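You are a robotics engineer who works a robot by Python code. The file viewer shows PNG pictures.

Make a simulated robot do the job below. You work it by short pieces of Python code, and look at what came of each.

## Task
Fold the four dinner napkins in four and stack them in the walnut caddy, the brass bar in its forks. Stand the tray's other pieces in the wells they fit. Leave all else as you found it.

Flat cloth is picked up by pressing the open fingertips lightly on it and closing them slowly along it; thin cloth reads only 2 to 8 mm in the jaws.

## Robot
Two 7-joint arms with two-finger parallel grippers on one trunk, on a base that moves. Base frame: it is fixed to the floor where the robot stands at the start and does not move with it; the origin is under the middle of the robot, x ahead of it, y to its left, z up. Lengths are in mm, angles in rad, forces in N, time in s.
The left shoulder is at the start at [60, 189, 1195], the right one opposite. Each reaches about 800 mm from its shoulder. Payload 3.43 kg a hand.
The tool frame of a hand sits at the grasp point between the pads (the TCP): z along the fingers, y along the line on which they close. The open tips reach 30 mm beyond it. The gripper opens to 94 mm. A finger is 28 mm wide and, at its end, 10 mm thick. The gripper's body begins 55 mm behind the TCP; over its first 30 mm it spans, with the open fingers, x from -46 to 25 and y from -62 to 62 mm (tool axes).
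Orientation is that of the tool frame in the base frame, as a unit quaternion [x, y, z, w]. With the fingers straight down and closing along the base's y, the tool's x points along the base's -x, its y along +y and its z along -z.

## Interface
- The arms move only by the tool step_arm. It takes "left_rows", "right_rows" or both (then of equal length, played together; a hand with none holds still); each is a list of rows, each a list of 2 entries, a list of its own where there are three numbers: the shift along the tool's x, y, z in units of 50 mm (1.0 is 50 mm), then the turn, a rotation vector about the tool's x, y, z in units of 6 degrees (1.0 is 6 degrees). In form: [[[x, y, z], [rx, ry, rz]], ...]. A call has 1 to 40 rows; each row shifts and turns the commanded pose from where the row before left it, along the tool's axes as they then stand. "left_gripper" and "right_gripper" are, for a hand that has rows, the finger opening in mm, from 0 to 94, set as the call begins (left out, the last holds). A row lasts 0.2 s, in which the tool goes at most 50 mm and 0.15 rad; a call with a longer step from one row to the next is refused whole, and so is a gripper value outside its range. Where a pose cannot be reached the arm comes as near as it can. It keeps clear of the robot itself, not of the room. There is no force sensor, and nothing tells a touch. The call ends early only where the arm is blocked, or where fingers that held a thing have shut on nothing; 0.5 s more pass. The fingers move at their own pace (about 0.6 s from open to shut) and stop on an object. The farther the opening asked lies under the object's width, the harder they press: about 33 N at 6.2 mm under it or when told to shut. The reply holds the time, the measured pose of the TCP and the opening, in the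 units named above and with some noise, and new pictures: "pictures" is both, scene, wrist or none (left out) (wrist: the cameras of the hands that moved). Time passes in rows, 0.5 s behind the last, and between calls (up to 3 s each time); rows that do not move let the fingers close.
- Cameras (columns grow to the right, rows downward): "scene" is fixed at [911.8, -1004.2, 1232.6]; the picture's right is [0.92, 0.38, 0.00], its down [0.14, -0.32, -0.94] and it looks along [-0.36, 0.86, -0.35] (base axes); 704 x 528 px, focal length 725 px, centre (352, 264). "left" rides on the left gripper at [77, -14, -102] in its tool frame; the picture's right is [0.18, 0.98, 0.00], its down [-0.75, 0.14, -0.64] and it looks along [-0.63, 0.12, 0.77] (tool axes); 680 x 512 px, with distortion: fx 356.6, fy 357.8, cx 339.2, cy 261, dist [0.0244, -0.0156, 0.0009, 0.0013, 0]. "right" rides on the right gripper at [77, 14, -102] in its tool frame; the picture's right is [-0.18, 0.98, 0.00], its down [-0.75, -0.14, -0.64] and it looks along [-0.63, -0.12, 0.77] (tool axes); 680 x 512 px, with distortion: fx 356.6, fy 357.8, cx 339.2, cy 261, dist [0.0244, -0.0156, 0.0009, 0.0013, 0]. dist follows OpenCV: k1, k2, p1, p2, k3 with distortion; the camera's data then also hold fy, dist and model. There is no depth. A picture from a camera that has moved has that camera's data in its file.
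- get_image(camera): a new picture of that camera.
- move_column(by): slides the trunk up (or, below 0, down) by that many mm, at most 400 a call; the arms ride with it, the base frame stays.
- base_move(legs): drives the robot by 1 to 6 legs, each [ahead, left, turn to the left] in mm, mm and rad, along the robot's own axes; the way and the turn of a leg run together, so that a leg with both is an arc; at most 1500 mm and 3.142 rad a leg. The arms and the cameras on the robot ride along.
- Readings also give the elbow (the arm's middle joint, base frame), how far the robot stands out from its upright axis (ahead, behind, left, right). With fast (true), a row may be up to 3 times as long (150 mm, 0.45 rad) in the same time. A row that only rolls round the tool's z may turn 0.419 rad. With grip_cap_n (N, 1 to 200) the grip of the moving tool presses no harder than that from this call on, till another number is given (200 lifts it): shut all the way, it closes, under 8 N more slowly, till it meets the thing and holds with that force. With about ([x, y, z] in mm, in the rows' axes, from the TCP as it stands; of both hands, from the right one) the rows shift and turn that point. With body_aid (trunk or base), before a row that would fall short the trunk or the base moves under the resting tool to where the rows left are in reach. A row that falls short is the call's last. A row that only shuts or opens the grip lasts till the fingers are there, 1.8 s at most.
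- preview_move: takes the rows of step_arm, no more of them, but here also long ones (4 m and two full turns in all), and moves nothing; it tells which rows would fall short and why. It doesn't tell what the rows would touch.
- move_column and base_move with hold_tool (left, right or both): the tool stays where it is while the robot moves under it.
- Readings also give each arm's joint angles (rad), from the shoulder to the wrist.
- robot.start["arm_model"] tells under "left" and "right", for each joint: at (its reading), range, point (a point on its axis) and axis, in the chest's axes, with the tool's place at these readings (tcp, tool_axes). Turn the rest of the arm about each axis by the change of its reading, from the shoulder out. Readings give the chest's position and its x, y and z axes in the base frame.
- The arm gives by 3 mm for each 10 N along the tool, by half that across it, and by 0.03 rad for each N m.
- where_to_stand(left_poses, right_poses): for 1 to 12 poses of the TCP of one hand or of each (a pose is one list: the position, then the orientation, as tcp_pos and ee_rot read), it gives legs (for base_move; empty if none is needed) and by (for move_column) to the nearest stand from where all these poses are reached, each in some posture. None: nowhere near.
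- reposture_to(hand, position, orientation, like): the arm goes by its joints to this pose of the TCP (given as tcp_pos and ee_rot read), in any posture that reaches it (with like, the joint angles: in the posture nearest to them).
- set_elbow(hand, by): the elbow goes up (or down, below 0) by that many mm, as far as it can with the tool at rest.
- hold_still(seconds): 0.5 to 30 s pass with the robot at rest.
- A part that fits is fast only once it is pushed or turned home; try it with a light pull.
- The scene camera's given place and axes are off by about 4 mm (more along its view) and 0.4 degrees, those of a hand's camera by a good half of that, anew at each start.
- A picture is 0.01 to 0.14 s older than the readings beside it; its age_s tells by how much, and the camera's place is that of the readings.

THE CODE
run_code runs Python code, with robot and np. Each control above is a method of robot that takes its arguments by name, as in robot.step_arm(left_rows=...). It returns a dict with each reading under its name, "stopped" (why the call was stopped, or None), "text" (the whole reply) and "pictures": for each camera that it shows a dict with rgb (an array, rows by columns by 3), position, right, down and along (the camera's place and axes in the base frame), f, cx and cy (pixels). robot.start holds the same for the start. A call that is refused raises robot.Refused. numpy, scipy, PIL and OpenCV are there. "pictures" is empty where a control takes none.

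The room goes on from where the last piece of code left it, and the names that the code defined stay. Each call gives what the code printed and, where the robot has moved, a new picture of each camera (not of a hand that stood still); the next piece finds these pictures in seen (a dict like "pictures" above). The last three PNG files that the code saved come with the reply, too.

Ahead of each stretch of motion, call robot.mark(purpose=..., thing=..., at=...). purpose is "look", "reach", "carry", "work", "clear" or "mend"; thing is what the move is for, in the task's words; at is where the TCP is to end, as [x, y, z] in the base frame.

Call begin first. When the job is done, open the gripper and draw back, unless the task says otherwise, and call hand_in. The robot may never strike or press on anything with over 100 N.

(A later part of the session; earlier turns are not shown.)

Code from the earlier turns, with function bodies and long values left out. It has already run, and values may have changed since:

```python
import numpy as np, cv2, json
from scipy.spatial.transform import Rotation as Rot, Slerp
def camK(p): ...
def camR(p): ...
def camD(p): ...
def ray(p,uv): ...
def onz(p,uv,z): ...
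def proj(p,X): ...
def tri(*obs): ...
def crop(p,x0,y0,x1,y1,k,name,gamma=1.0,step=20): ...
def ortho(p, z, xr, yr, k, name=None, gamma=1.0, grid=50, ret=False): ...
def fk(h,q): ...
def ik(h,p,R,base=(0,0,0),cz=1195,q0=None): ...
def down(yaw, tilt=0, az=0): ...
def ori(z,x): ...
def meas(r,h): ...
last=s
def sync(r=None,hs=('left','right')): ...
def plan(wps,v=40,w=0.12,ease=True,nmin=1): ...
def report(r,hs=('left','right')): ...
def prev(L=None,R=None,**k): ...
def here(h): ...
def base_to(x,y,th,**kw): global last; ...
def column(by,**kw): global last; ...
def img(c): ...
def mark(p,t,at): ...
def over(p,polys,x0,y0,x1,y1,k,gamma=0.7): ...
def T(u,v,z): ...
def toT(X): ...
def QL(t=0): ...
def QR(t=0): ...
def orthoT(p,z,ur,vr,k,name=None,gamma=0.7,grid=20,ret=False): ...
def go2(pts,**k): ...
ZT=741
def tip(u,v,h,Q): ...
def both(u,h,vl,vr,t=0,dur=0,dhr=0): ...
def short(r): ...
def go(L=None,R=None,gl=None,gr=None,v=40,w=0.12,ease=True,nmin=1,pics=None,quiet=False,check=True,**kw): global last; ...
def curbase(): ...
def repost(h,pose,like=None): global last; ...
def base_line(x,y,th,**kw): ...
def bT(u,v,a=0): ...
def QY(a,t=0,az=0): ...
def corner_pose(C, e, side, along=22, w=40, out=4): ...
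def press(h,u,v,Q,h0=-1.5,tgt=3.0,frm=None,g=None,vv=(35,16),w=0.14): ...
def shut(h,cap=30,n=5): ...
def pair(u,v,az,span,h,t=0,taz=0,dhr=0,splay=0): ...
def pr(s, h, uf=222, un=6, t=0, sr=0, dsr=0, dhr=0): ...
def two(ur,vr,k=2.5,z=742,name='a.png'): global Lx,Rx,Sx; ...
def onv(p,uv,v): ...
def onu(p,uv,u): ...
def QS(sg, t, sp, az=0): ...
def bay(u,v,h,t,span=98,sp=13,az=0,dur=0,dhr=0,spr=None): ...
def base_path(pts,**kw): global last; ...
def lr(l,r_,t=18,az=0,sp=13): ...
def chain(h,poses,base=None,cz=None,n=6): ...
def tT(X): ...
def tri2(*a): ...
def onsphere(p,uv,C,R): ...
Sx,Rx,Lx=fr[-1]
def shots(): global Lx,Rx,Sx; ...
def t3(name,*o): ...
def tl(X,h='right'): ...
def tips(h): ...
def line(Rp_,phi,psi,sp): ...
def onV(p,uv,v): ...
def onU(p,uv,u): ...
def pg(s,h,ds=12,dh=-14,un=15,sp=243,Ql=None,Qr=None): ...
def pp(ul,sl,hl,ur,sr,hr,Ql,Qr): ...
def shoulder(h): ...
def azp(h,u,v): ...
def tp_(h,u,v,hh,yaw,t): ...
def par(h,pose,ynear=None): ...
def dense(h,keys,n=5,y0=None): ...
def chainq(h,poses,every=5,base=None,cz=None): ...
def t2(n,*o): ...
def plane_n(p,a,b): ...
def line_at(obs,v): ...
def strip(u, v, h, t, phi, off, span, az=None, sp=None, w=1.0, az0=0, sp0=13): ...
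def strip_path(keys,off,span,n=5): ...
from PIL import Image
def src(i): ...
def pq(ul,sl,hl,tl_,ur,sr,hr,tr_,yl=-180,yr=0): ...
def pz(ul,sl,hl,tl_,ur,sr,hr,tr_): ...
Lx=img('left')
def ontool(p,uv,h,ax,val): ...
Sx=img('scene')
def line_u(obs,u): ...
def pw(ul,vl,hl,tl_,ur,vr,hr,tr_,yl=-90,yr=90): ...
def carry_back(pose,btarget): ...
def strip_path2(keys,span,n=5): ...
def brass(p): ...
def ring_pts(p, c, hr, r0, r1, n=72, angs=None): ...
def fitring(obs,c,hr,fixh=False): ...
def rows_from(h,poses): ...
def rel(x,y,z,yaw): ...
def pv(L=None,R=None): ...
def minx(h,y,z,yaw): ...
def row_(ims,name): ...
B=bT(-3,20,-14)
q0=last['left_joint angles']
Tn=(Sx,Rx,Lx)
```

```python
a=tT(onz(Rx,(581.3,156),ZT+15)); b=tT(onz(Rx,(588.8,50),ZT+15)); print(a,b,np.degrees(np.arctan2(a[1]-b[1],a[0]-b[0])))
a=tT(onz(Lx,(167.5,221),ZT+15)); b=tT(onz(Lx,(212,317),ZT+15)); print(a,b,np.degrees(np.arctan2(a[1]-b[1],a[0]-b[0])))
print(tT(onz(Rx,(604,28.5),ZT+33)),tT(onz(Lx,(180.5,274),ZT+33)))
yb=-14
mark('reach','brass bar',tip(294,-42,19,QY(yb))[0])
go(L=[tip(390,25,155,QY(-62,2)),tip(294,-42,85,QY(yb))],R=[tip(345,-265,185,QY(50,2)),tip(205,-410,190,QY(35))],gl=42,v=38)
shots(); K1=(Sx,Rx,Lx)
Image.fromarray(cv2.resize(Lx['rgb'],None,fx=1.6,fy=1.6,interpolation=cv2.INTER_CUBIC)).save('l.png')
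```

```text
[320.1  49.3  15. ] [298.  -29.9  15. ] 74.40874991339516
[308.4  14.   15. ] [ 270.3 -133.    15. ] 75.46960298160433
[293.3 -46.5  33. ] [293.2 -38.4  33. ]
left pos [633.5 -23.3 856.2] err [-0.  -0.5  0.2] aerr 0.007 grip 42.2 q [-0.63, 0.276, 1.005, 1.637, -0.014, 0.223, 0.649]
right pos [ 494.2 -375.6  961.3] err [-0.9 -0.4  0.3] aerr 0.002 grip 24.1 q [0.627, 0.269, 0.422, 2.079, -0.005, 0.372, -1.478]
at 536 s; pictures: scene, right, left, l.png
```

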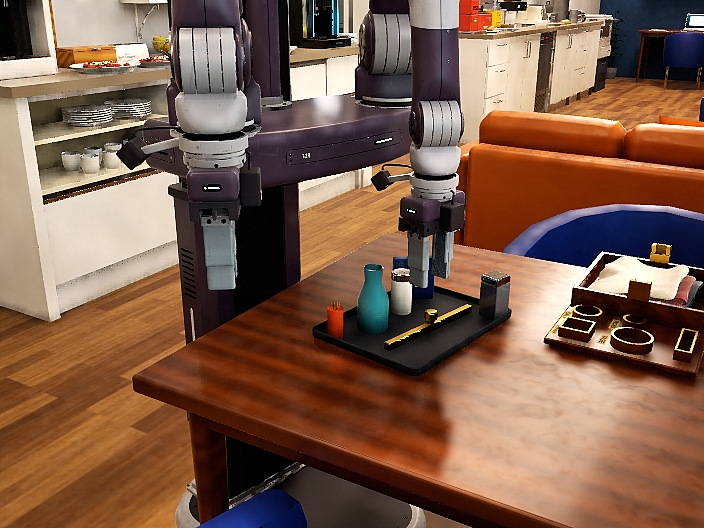

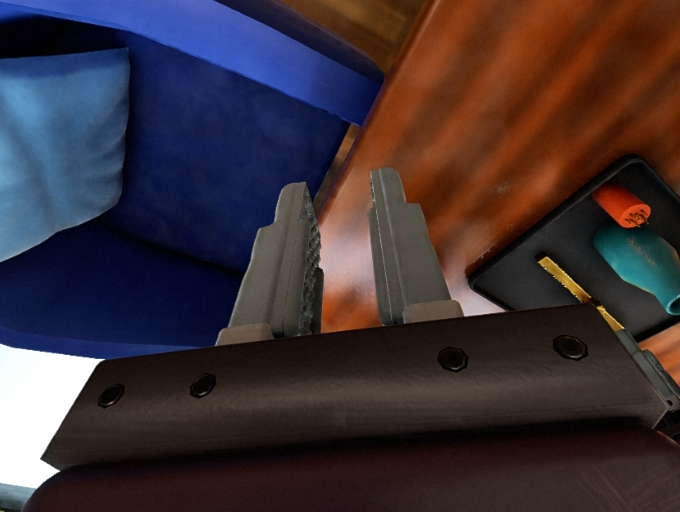

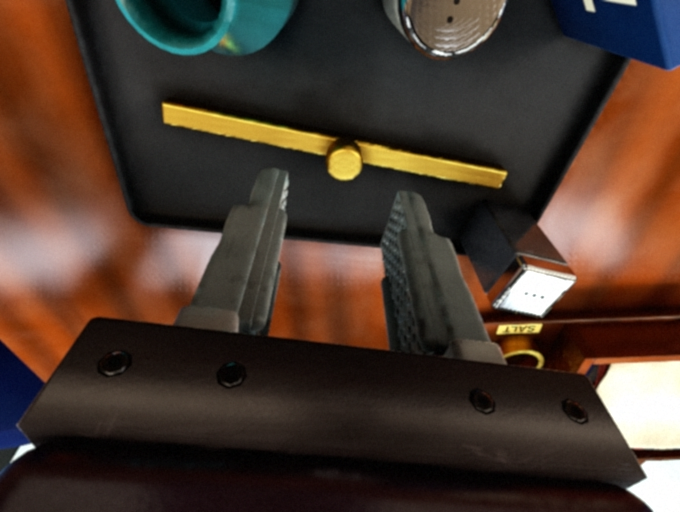

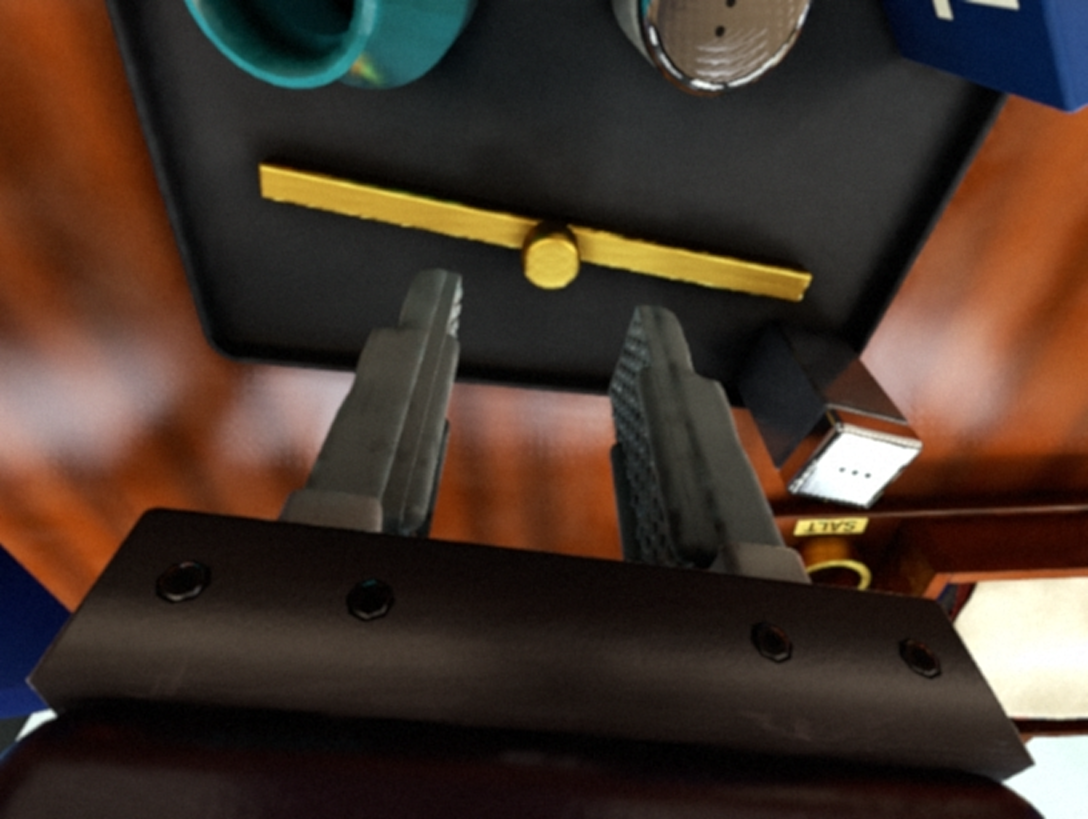

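```python
def toolX(h,x): p,Q=meas(last,h); return p+Q.apply(x)
im=Lx['rgb'].copy(); k=5; x0,y0,x1,y1=230,120,460,260
crop(Lx,x0,y0,x1,y1,k,'a.png',0.7,10); c=np.array(Image.open('a.png')).copy()
g=last['left_grip_width']/2
for x in (-14,-10,0,10,14):
    for s in (-1,1):
        for y in (g,g+10):
            uv=proj(Lx,toolX('left',[x,s*y,30]))[0]; cv2.circle(c,(int((uv[0]-x0+.5)*k),int((uv[1]-y0+.5)*k)),3,(255,0,0),-1)
Image.fromarray(c).save('a.png')
orthoT(Lx,ZT+15,(250,340),(-150,70),5,'b.png',0.7,10)
t2('knob',(Tn[2],(180.5,274)),(Lx,(344.5,164)))
t2('knob',(Sx,(431,310.5)),(Lx,(344.5,164)))
t2('pepper top',(Tn[2],(163.5,203.3)),(Lx,(534.5,295)))
t2('pepper top',(Sx,(495.5,274.5)),(Lx,(534.5,295)))
t2('pepper top',(Sx,(495.5,274.5)),(Tn[2],(163.5,203.3)))
t2('pepper top',(Sx,(495.5,274.5)),(Tn[1],(557.3,228)))
t2('bar end',(Tn[2],(212,317)),(Lx,(163,114)))
t2('bar end',(Sx,(386.5,342.5)),(Lx,(163,114)))
t2('bar end2',(Sx,(468.5,304.5)),(Lx,(504,179.5)))
```

```text
knob [297.3 -36.9  37.3] [2.0, 2.0]
knob [296.5 -40.2  35.7] [3.0, 3.0]
pepper top [361.3  63.7  78.1] [1.4, 1.4]
pepper top [359.7  60.3  75.6] [3.9, 3.9]
pepper top [356.6  61.7  71.6] [0.5, 0.5]
pepper top [359.9  53.5  74.7] [0.1, 0.1]
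bar end [ 272.5 -133.2   17.7] [2.4, 2.4]
bar end [ 271.8 -137.7   16.2] [3.0, 3.0]
bar end2 [320.6  55.8  16. ] [3.9, 3.9]
at 536 s; pictures: a.png, b.png
```

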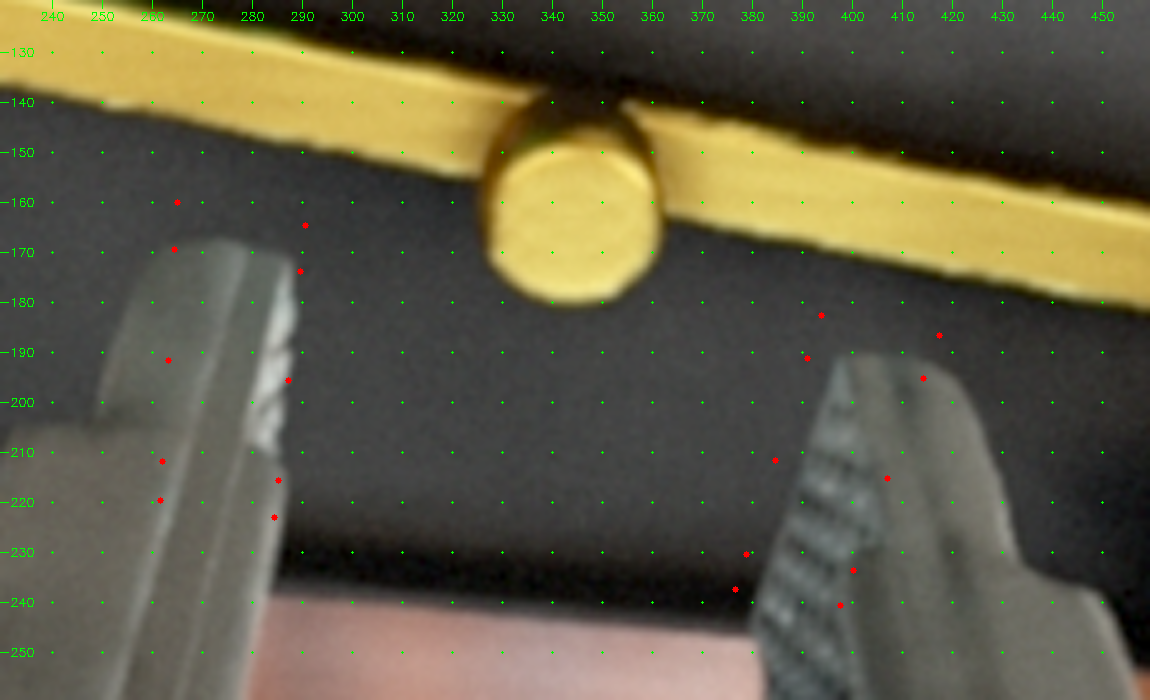

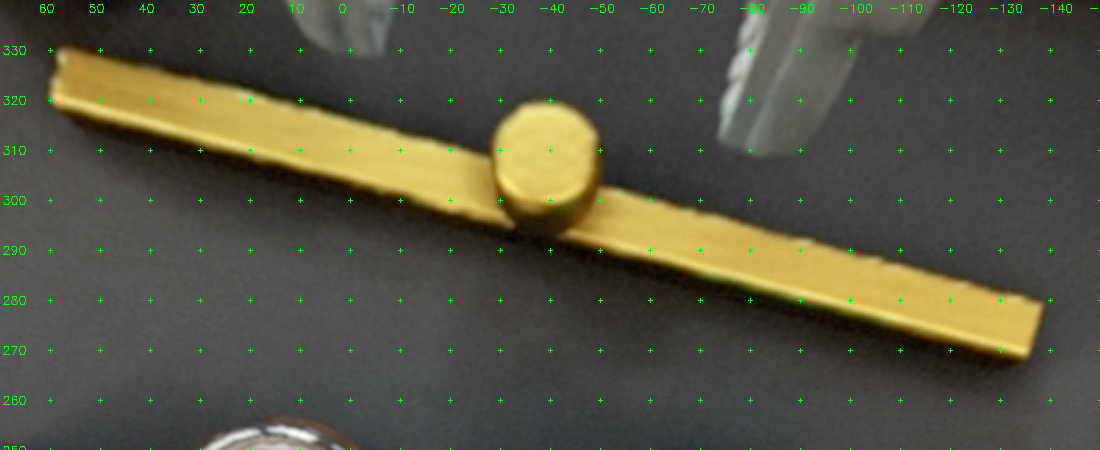

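```python
def over(p,box,k,name,pts=(),lines=(),gamma=0.7,step=10):
    x0,y0,x1,y1=box; crop(p,x0,y0,x1,y1,k,name,gamma,step); c=np.array(Image.open(name)).copy()
    f=lambda uv:(int(round((uv[0]-x0+.5)*k)),int(round((uv[1]-y0+.5)*k)))
    for X in pts: cv2.circle(c,f(proj(p,X)[0]),2,(255,0,0),-1)
    for l in lines:
        col=(255,0,255)
        if isinstance(l,tuple): l,col=l
        uv=proj(p,np.array(l))
        for i in range(len(uv)-1): cv2.line(c,f(uv[i]),f(uv[i+1]),col,1,cv2.LINE_AA)
    Image.fromarray(c).save(name); return c
def circ(u,v,h,r,n=40): return [T(u+r*np.cos(a),v+r*np.sin(a),ZT+h) for a in np.linspace(0,2*np.pi,n+1)]
def fingerlines(h='left'):
    g=last[h+'_grip_width']/2; L=[]
    for s in(-1,1):
        L.append([toolX(h,x) for x in ([-14,s*(g+10),-20],[-14,s*(g+10),30],[14,s*(g+10),30],[14,s*(g+10),-20])])
    return L
over(Sx,(390,220,480,335),9,'a.png',lines=fingerlines()+[circ(299.5,-39.3,36,9.5),circ(299.5,-39.3,22,9.5)]);
```

```text
at 536 s; pictures: a.png
```

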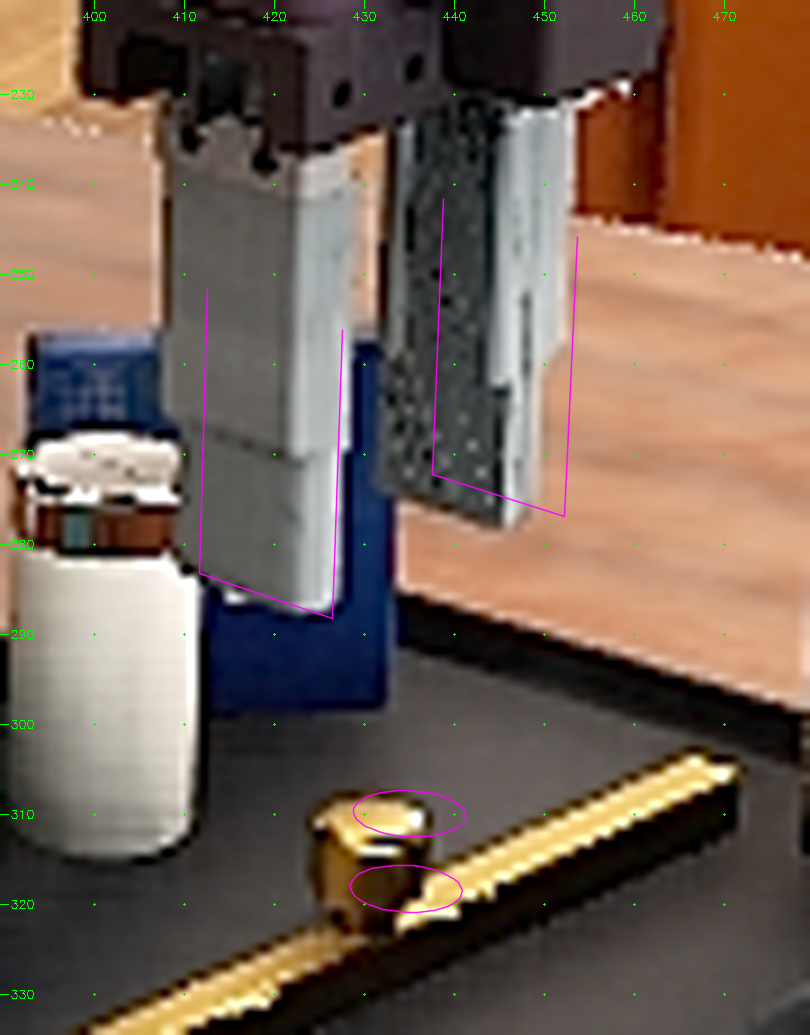

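```python
Qb=QY(-14.6)
go(L=[tip(298.3,-39.4,45,Qb),tip(298.3,-39.4,19,Qb)],v=[25,14])
shut('left',30,5)
shots(); K2=(Sx,Rx,Lx)
Image.fromarray(cv2.resize(Lx['rgb'],None,fx=1.6,fy=1.6,interpolation=cv2.INTER_CUBIC)).save('l.png')
crop(Sx,370,270,490,360,8,'a.png',0.7,10)
```

```text
left pos [638.  -21.  789.7] err [-0.1 -0.2 -0.3] aerr 0.008 grip 42.2 q [-0.614, 0.501, 1.051, 1.478, -0.023, 0.113, 0.632]
left pos [638.  -20.9 789.9] err [-0.1 -0.1 -0.1] aerr 0.003 grip 18.9 q [-0.613, 0.497, 1.054, 1.482, -0.024, 0.106, 0.627]
at 539 s; pictures: scene, left, l.png, a.png
```

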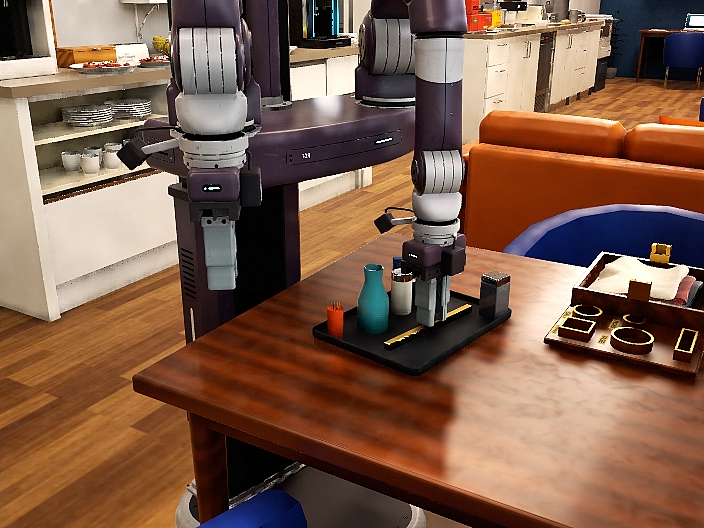

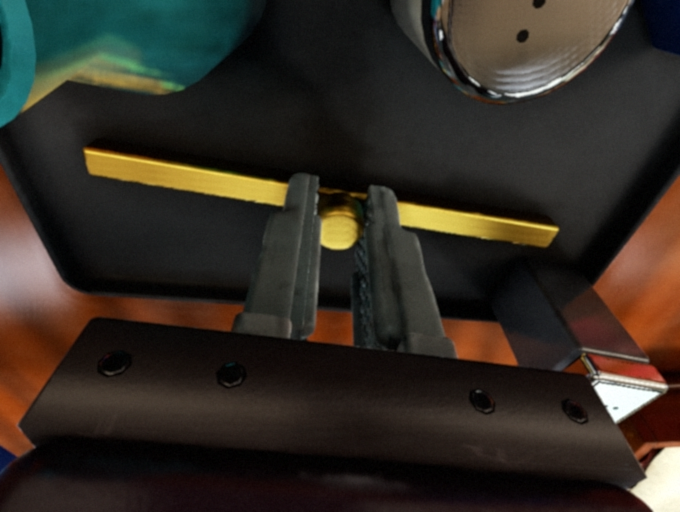

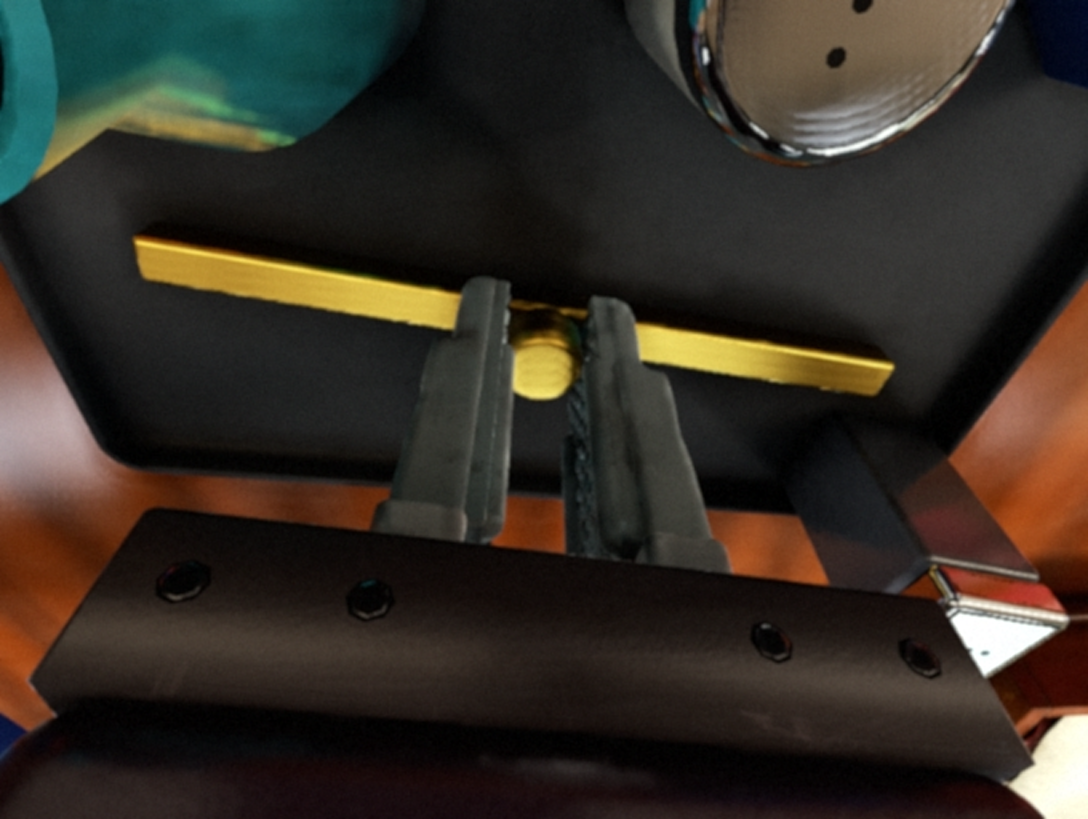

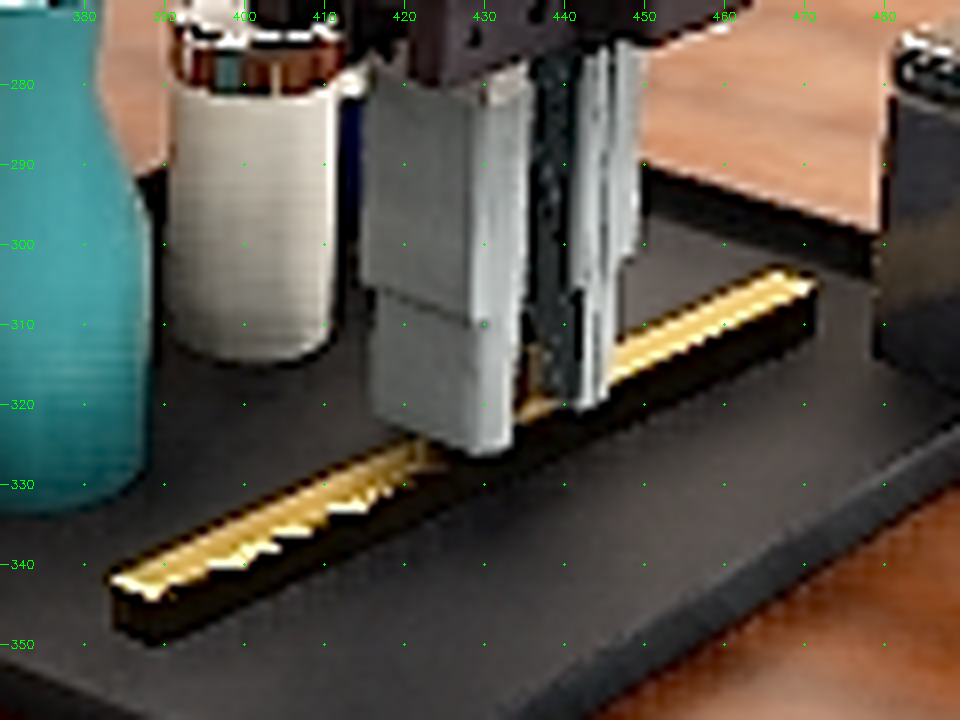

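```python
c1=[(163,102.5),(163.5,124),(507,171.5),(501,187.5)]
c2=[(84,148),(89,174),(558.5,227.5),(548.5,246.5)]
for a,b in zip(c1,c2):
    X=t2('corner',(K1[2],a),(K2[2],b)); print(ontool(K2[2],b,'left',2,4))
mark('carry','brass bar',tip(565,240,76,QY(0))[0])
go(L=[tip(299,-39,60,Qb),tip(305,-34,112,Qb),tip(420,90,125,QY(-7)),tip(545,222,118,QY(0)),tip(565,240,108,QY(0))],v=[25,30,38,38,22])
shots(); K3=(Sx,Rx,Lx)
Image.fromarray(cv2.resize(Lx['rgb'],None,fx=1.6,fy=1.6,interpolation=cv2.INTER_CUBIC)).save('l.png')
crop(Sx,600,195,704,310,8,'a.png',0.7,10)
```

```text
corner [ 266.6 -131.    22.8] [0.2, 0.2]
[   3.5 -101.8    4. ]
corner [ 277.5 -135.6   21.4] [0.4, 0.4]
[  -7.9 -102.7    4. ]
corner [316.8  57.3  20.2] [0.0, 0.0]
[  3.6 102.7   4. ]
corner [327.4  56.3  20.1] [0.1, 0.1]
[ -7.3 104.3   4. ]
left pos [940.6 219.1 879.6] err [ 0.1 -0.5  0.6] aerr 0.003 grip 18.9 q [0.358, 0.716, 0.639, 1.101, 0.002, 0.682, -0.117]
at 543 s; pictures: scene, left, l.png, a.png
```

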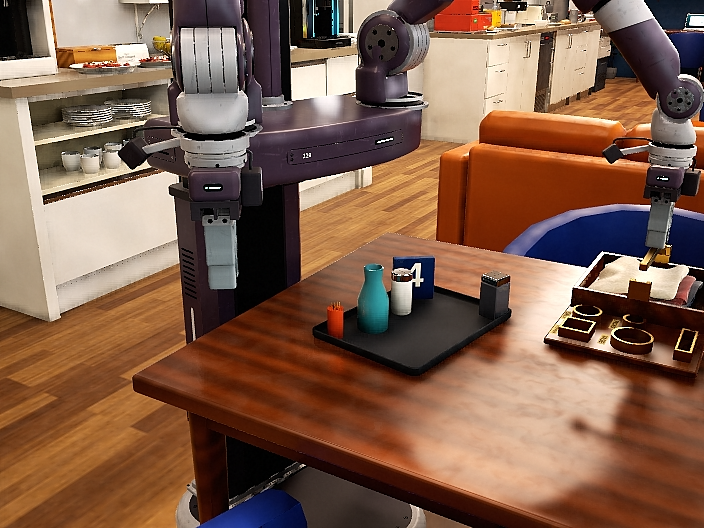

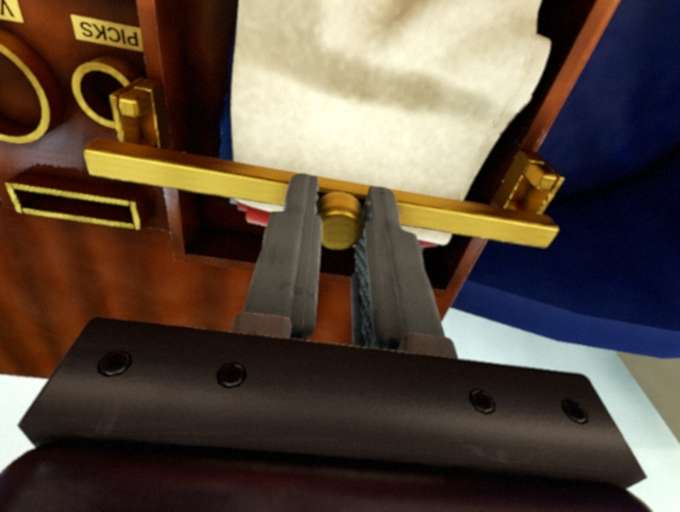

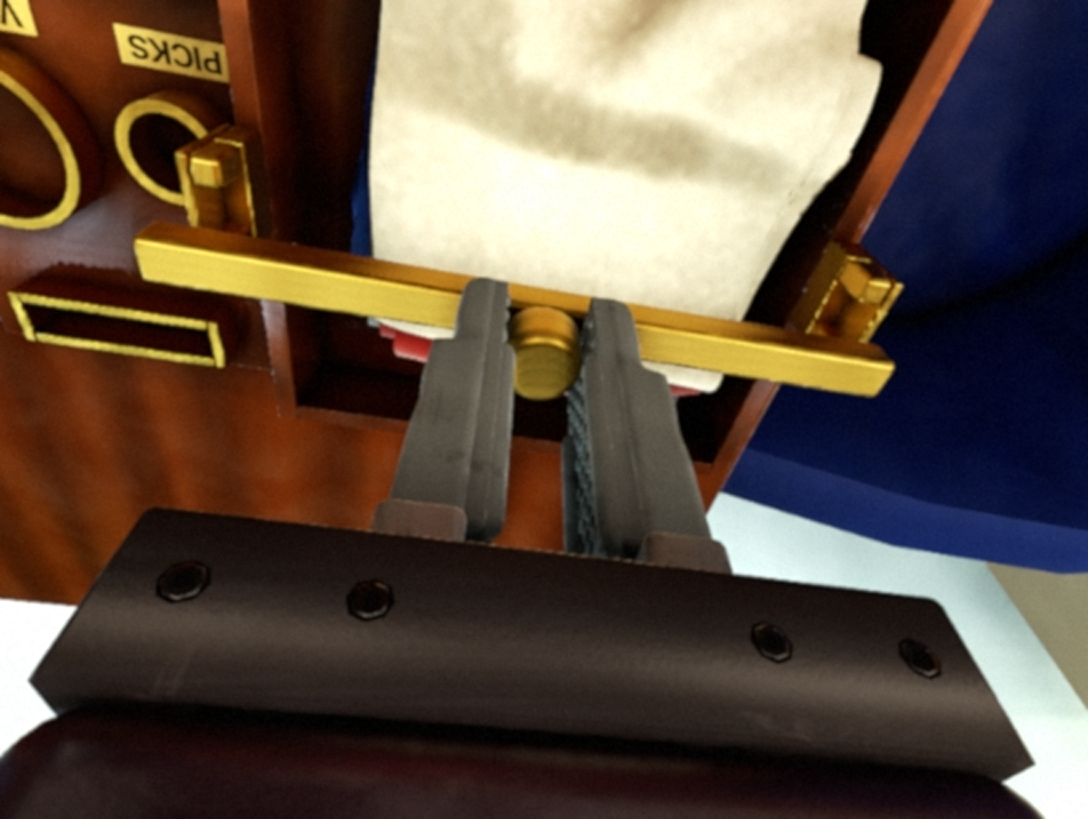

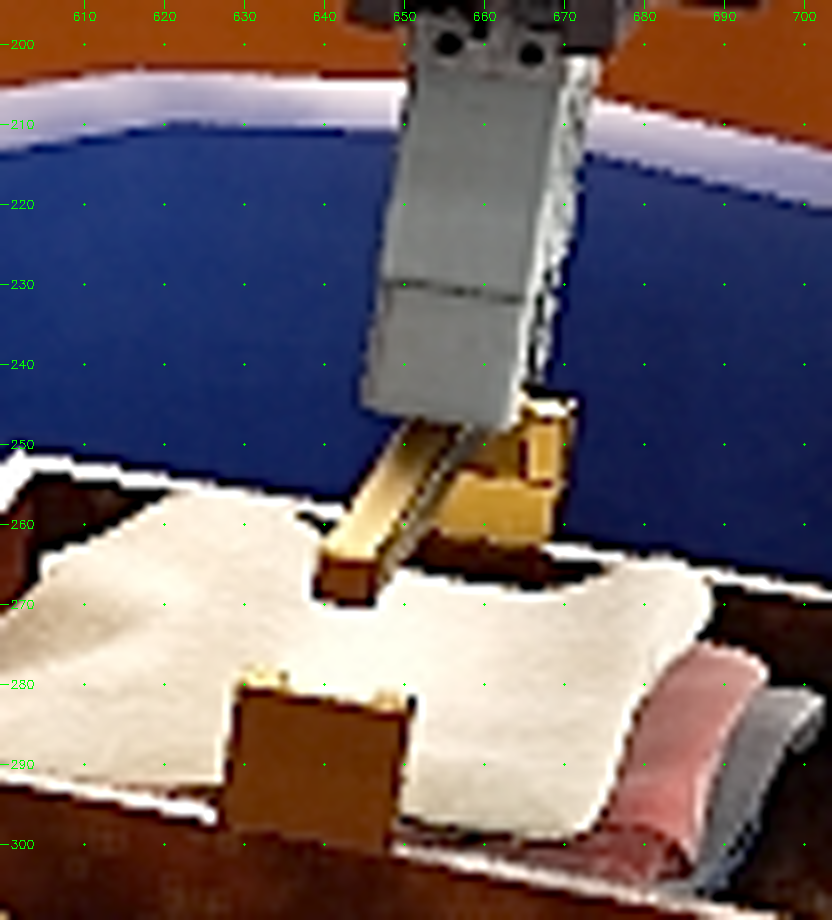

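```python
def avg(c,n=6):
    ps=[img(c) for _ in range(n)]; p=dict(ps[0]); p['rgb']=np.mean([q['rgb'].astype(float) for q in ps],0).round().astype(np.uint8)
    for k in('position','right','down','along'): p[k]=np.mean([np.array(q[k],float) for q in ps],0)
    return p
La=avg('left'); Sa=avg('scene')
a=over(La,(70,65,180,190),6,'a.png'); b=over(La,(470,135,580,260),6,'a.png'); row_([a,b],'a.png')
row_([orthoT(La,ZT+75,(535,595),(115,165),8,None,0.7,10,True),orthoT(La,ZT+75,(535,595),(315,365),8,None,0.7,10,True)],'b.png')
np.set_printoptions(linewidth=220)
g=Sa['rgb'].astype(int)
print(np.arange(624,656))
for y in (265,266,267,268,269,284,286,288,290): print(y,g[y,624:656,1])
```

```text
[624 625 626 627 628 629 630 631 632 633 634 635 636 637 638 639 640 641 642 643 644 645 646 647 648 649 650 651 652 653 654 655]
265 [226 224 234 231 224 231 232 234 234 241 232 239 237 234 255 155   0   8   2   0   0   8   6  20  99  77   0   0   0   0   1   4]
266 [234 234 234 227 223 218 226 227 219 220 227 237 237 236 255  93   6  25  26  23  23  25   7  31  74 190 255 164 121   0   0   0]
267 [235 235 230 226 226 226 221 224 224 223 224 230 236 239 255   0  18  26  25  25  25  29   0  68  50 255 255 255 255 255 255 255]
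268 [244 237 224 222 217 220 221 222 224 222 226 234 222 234 255   0  23  25  26  25  26  30   0  65 255 255 247 246 247 246 247 255]
269 [239 239 226 231 234 222 219 222 214 214 218 223 230 236 255   0   0   4  18  23  24  27   0 206 255 248 246 245 242 246 244 239]
284 [213 219 214 218 243   0  20  23  23  23  23  23  22  24  25  23  24  23  22  24  18  13   7   2   0   0  10  52 255 241 234 221]
286 [205 210 211 228 205   0  22  24  23  23  23  23  23  24  24  24  24  23  23  23  23  23  24  25  24  25   0 185 244 225 228 218]
288 [196 200 204 238  50   7  24  24  22  23  23  22  24  24  23  23  22  21  21  23  22  25  24  24  24  21   5 245 251 243 238 230]
290 [189 206 205 255   0  21  26  26  24  24  24  24  24  24  24  22  23  23  23  23  23  23  23  23  26   4  98 234 208 206 203 204]
at 543 s; pictures: a.png, b.png
```

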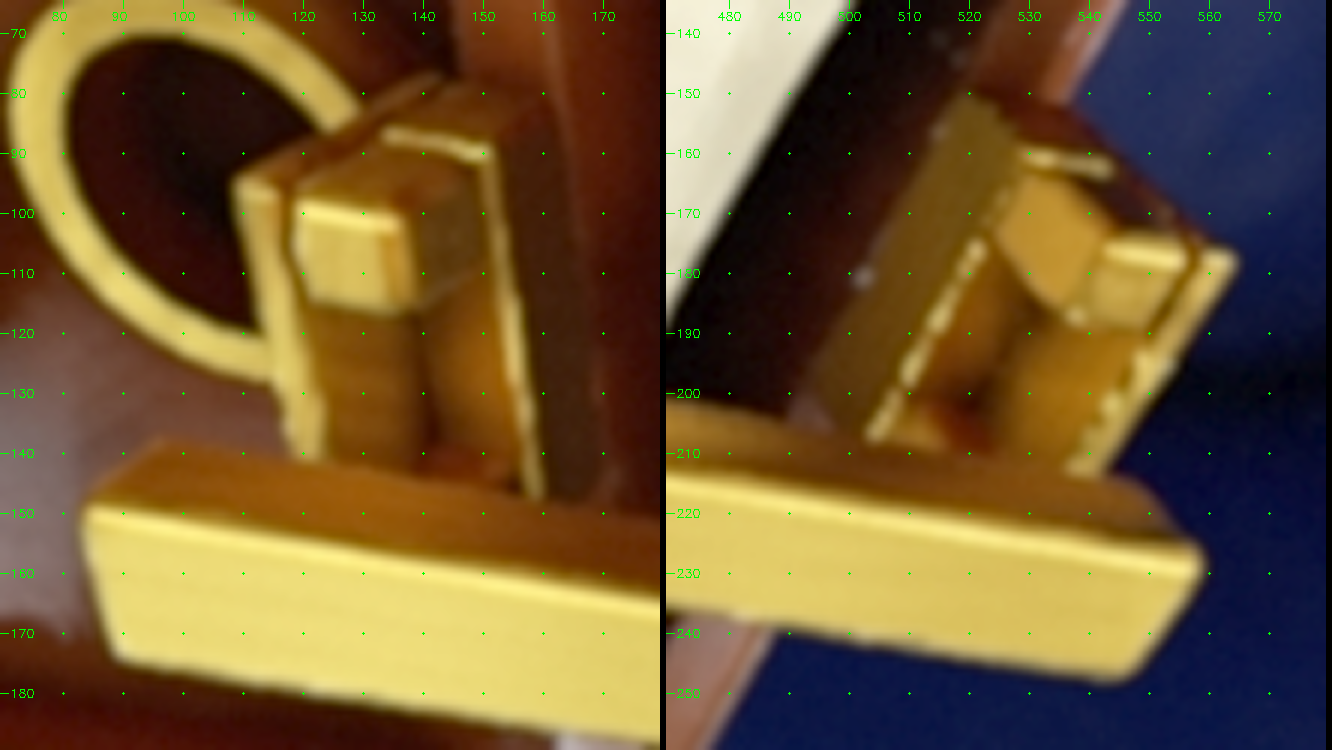

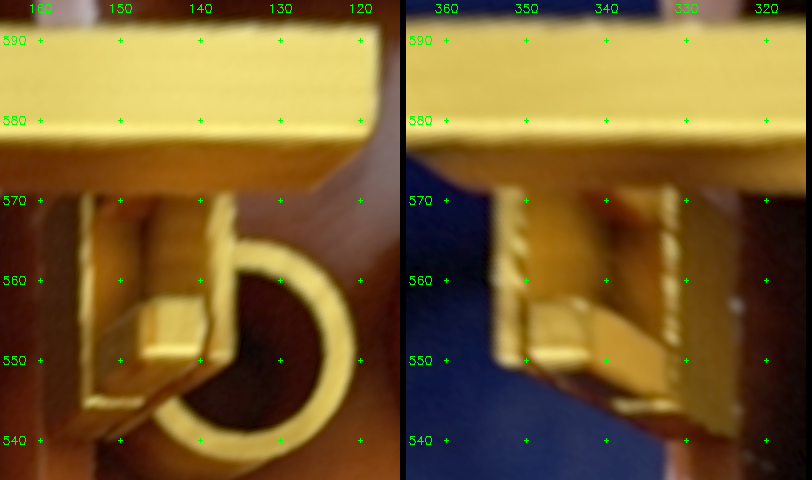

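```python
print(tT(onV(Sa,(642.5,267),140)),tT(onV(Sa,(642.5,270),140)),tT(onV(Sa,(639.55,286),134.5)),tT(onV(Sa,(640.1,281.3),134.5)))
go(L=[tip(563.6,244.0,97,QY(0)),tip(563.6,244.0,86,QY(0))],v=[8,6],ease=False)
La=avg('left',4); Sa=avg('scene',2)
a=over(La,(60,95,170,220),6,'a.png'); b=over(La,(480,175,590,300),6,'a.png'); row_([a,b],'a.png')
crop(Sa,610,225,690,310,10,'b.png',0.7,10)
```

```text
[561.3 140.   97.8] [562. 140.  93.] [561.9 134.5  68.5] [561.7 134.5  76.2]
left pos [939.3 223.1 858.2] err [-0.3 -0.6  1.2] aerr 0.004 grip 18.9 q [0.365, 0.749, 0.646, 1.087, 0.002, 0.656, -0.126]
at 544 s; pictures: scene, left, a.png, b.png
```

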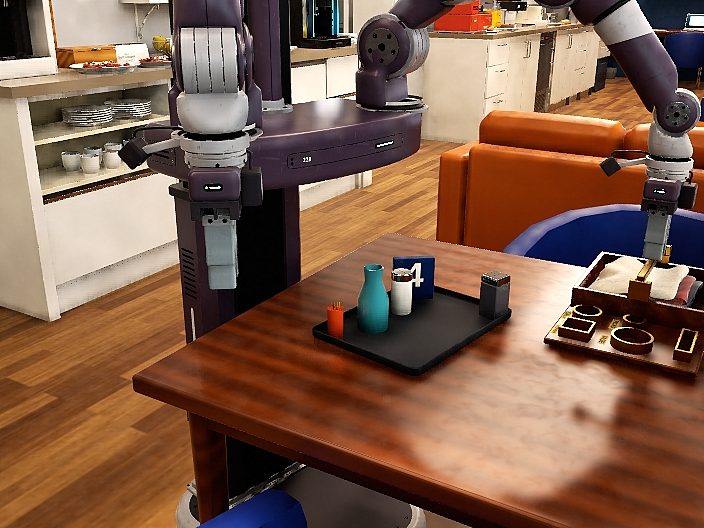

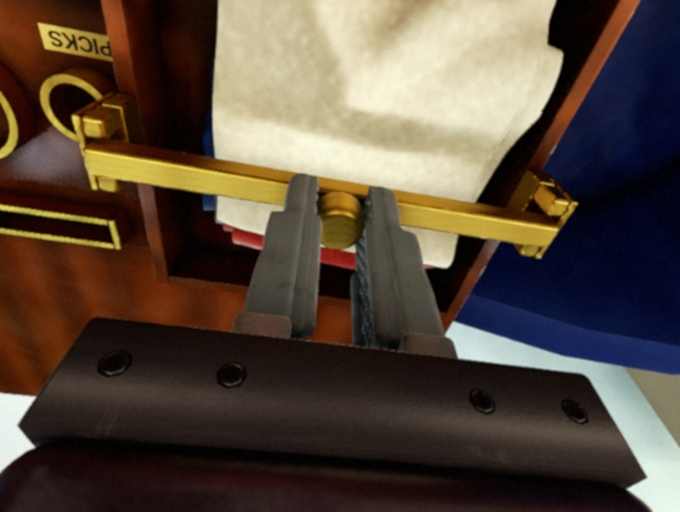

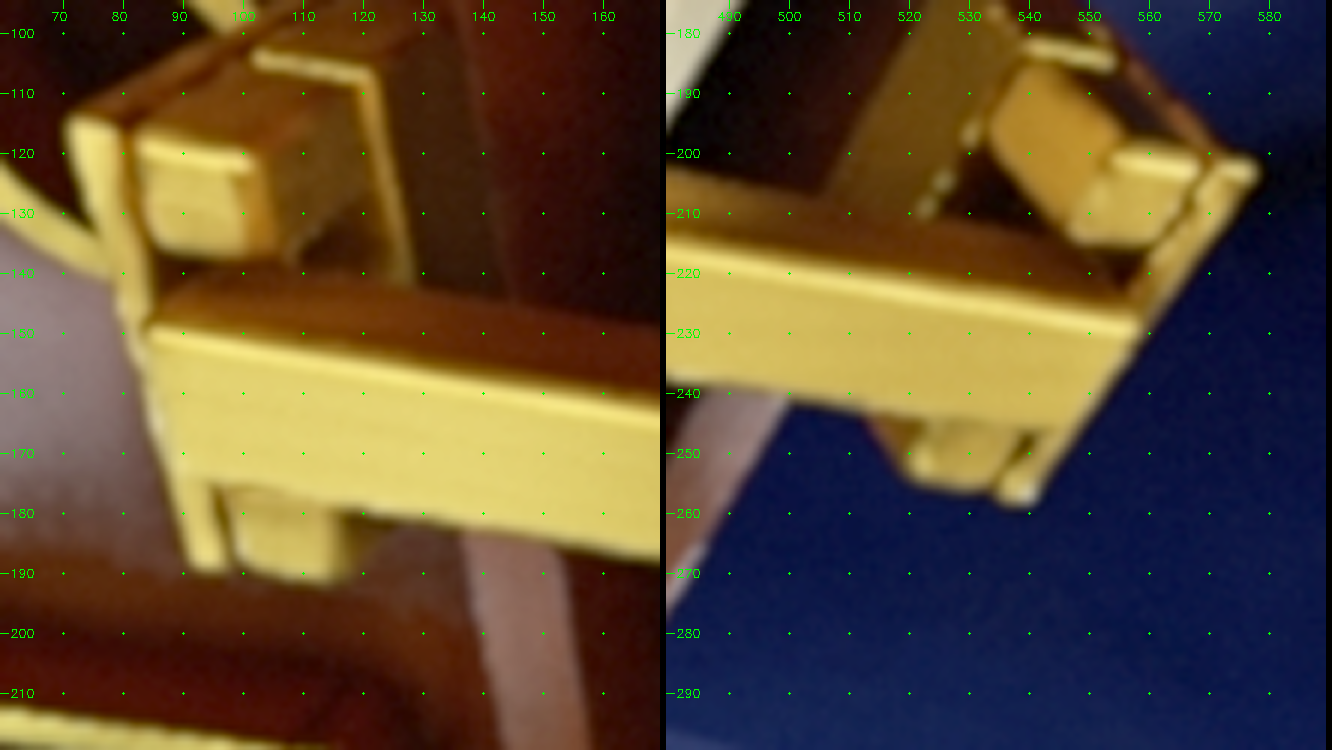

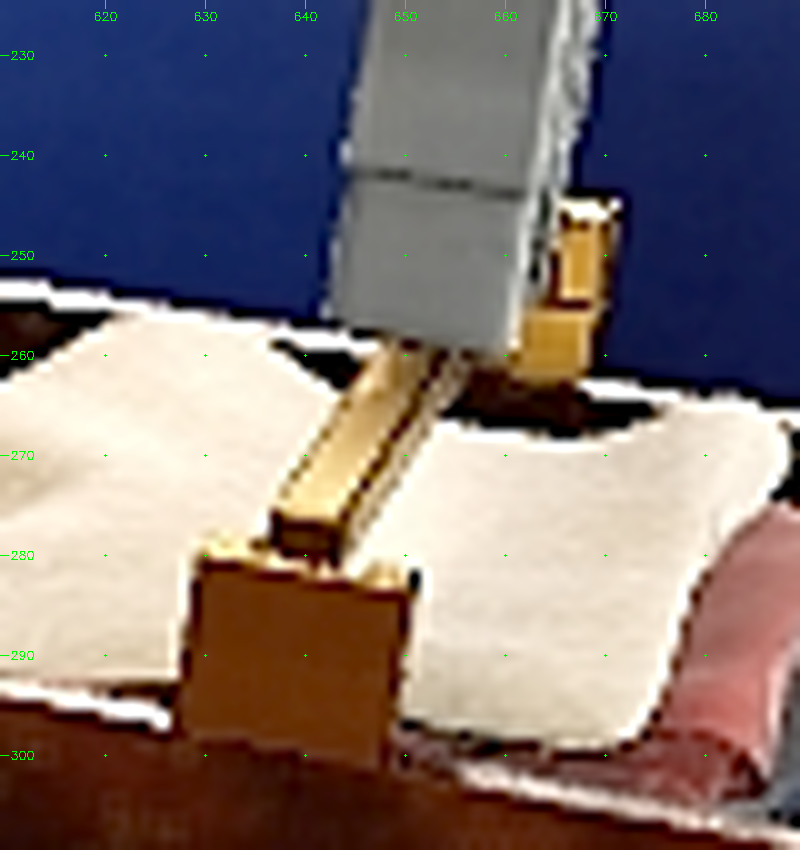

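```python
go(L=[tip(563.8,244.0,73.5,QY(0))],v=5,ease=False)
La=avg('left',4); Sa=avg('scene',2)
a=over(La,(45,115,155,240),6,'a.png'); b=over(La,(490,195,600,320),6,'a.png'); row_([a,b],'a.png')
crop(Sa,610,225,690,310,10,'b.png',0.7,10)
```

```text
left pos [939.6 223.4 847.5] err [-0.2 -0.3  3. ] aerr 0.005 grip 18.9 q [0.365, 0.778, 0.648, 1.072, -0.003, 0.639, -0.12]
at 545 s; pictures: scene, left, a.png, b.png
```

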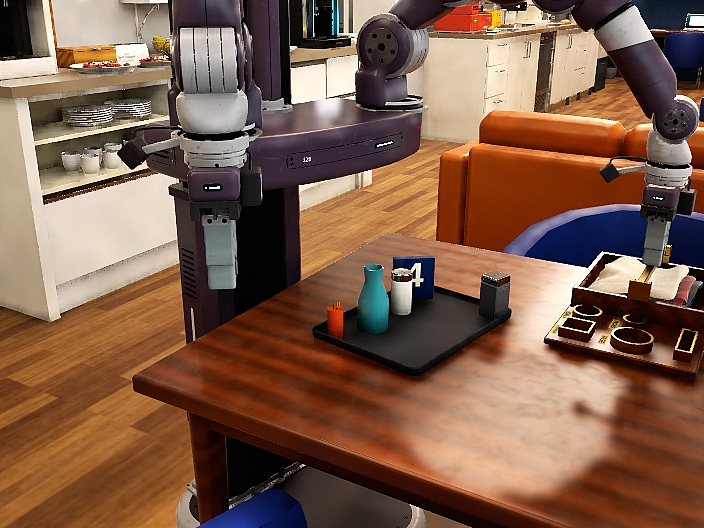

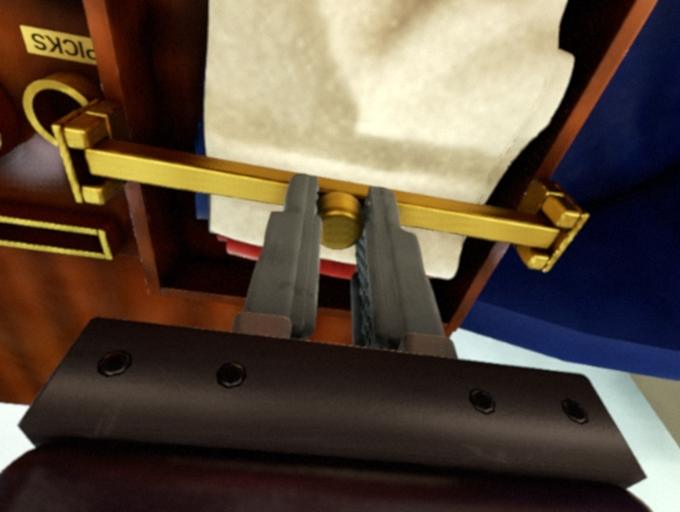

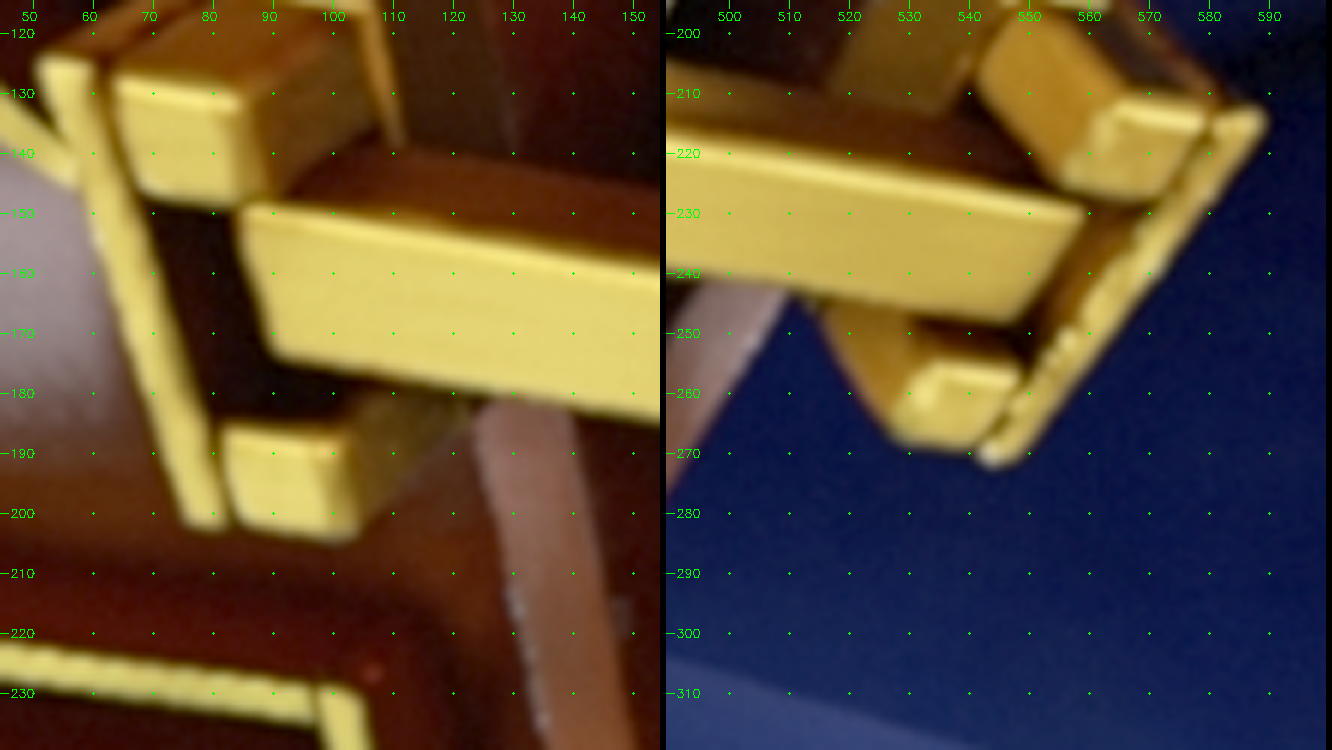

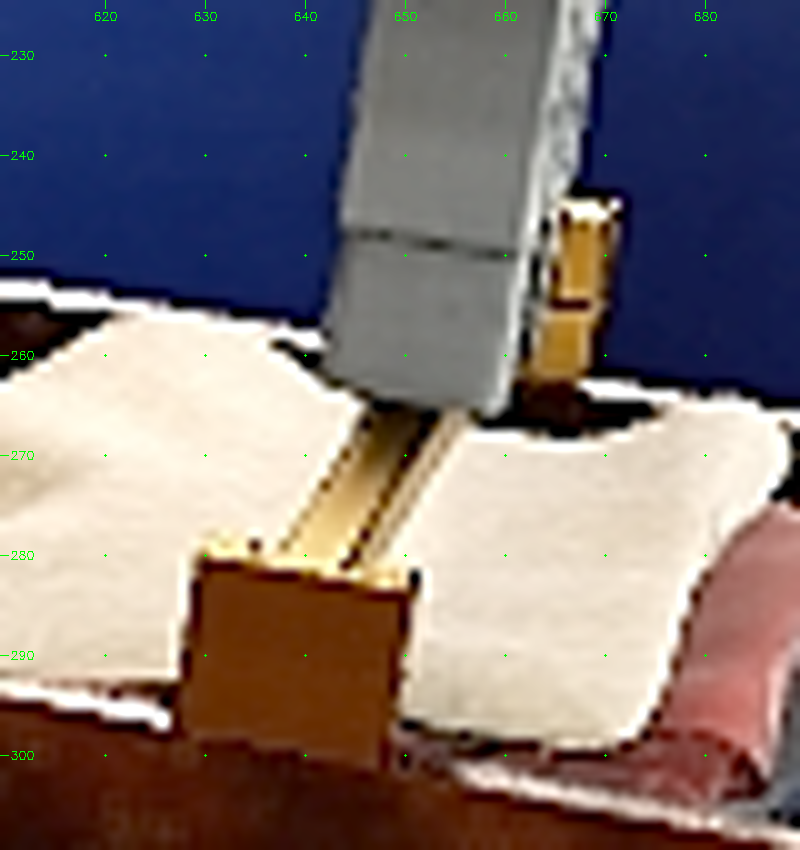

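```python
S0_=Tn[0]; Lt=Tn[2]
A=t2('card top right',(S0_,(434.3,257.7)),(Lt,(17.5,235)))
Bc=t2('card top left',(S0_,(392.8,258.7)),(Lt,(10,285)))
C=t2('card bottom right',(S0_,(432.5,298.3)),(Lt,(67,181)))
t2('card top right',(K1[2],(668,68)),(Lt,(17.5,235)))
print(np.linalg.norm(A-Bc),np.degrees(np.arctan2(*(toT(A)-toT(Bc))[[1,0]])))
print(tT(onz(Lt,(3,230),A[2])),tT(onz(Lt,(54,175),C[2])))
t2('salt top',(S0_,(401.5,271.3)),(Lt,(77.5,297)))
t2('salt top',(K2[2],(539,2)),(K1[2],(457,1)))
print(tT(onz(K1[2],(457,1),ZT+78)),tT(onz(K2[2],(539,2),ZT+78)),tT(onz(Lt,(77.5,297),ZT+78)))
crop(K1[2],500,0,680,110,6,'a.png',0.7,10)
crop(K1[1],560,160,680,330,6,'b.png',0.7,10)
```

```text
card top right [244.4  73.9  76.3] [1.5, 1.5]
card top left [189.   32.5  75.7] [0.2, 0.2]
card bottom right [244.8  73.4   2.1] [0.9, 0.9]
card top right [249.1  74.8  80.9] [1.3, 1.3]
69.10984010978466 36.751600975666165
[236.6  80.4  76.3] [237.7  81.5   2.1]
salt top [222.8  -2.2  71.5] [0.2, 0.2]
salt top [227.3  -1.   78.9] [0.1, 0.1]
[227.4  -0.7  78. ] [227.3  -0.5  78. ] [231.5   3.1  78. ]
at 545 s; pictures: a.png, b.png
```

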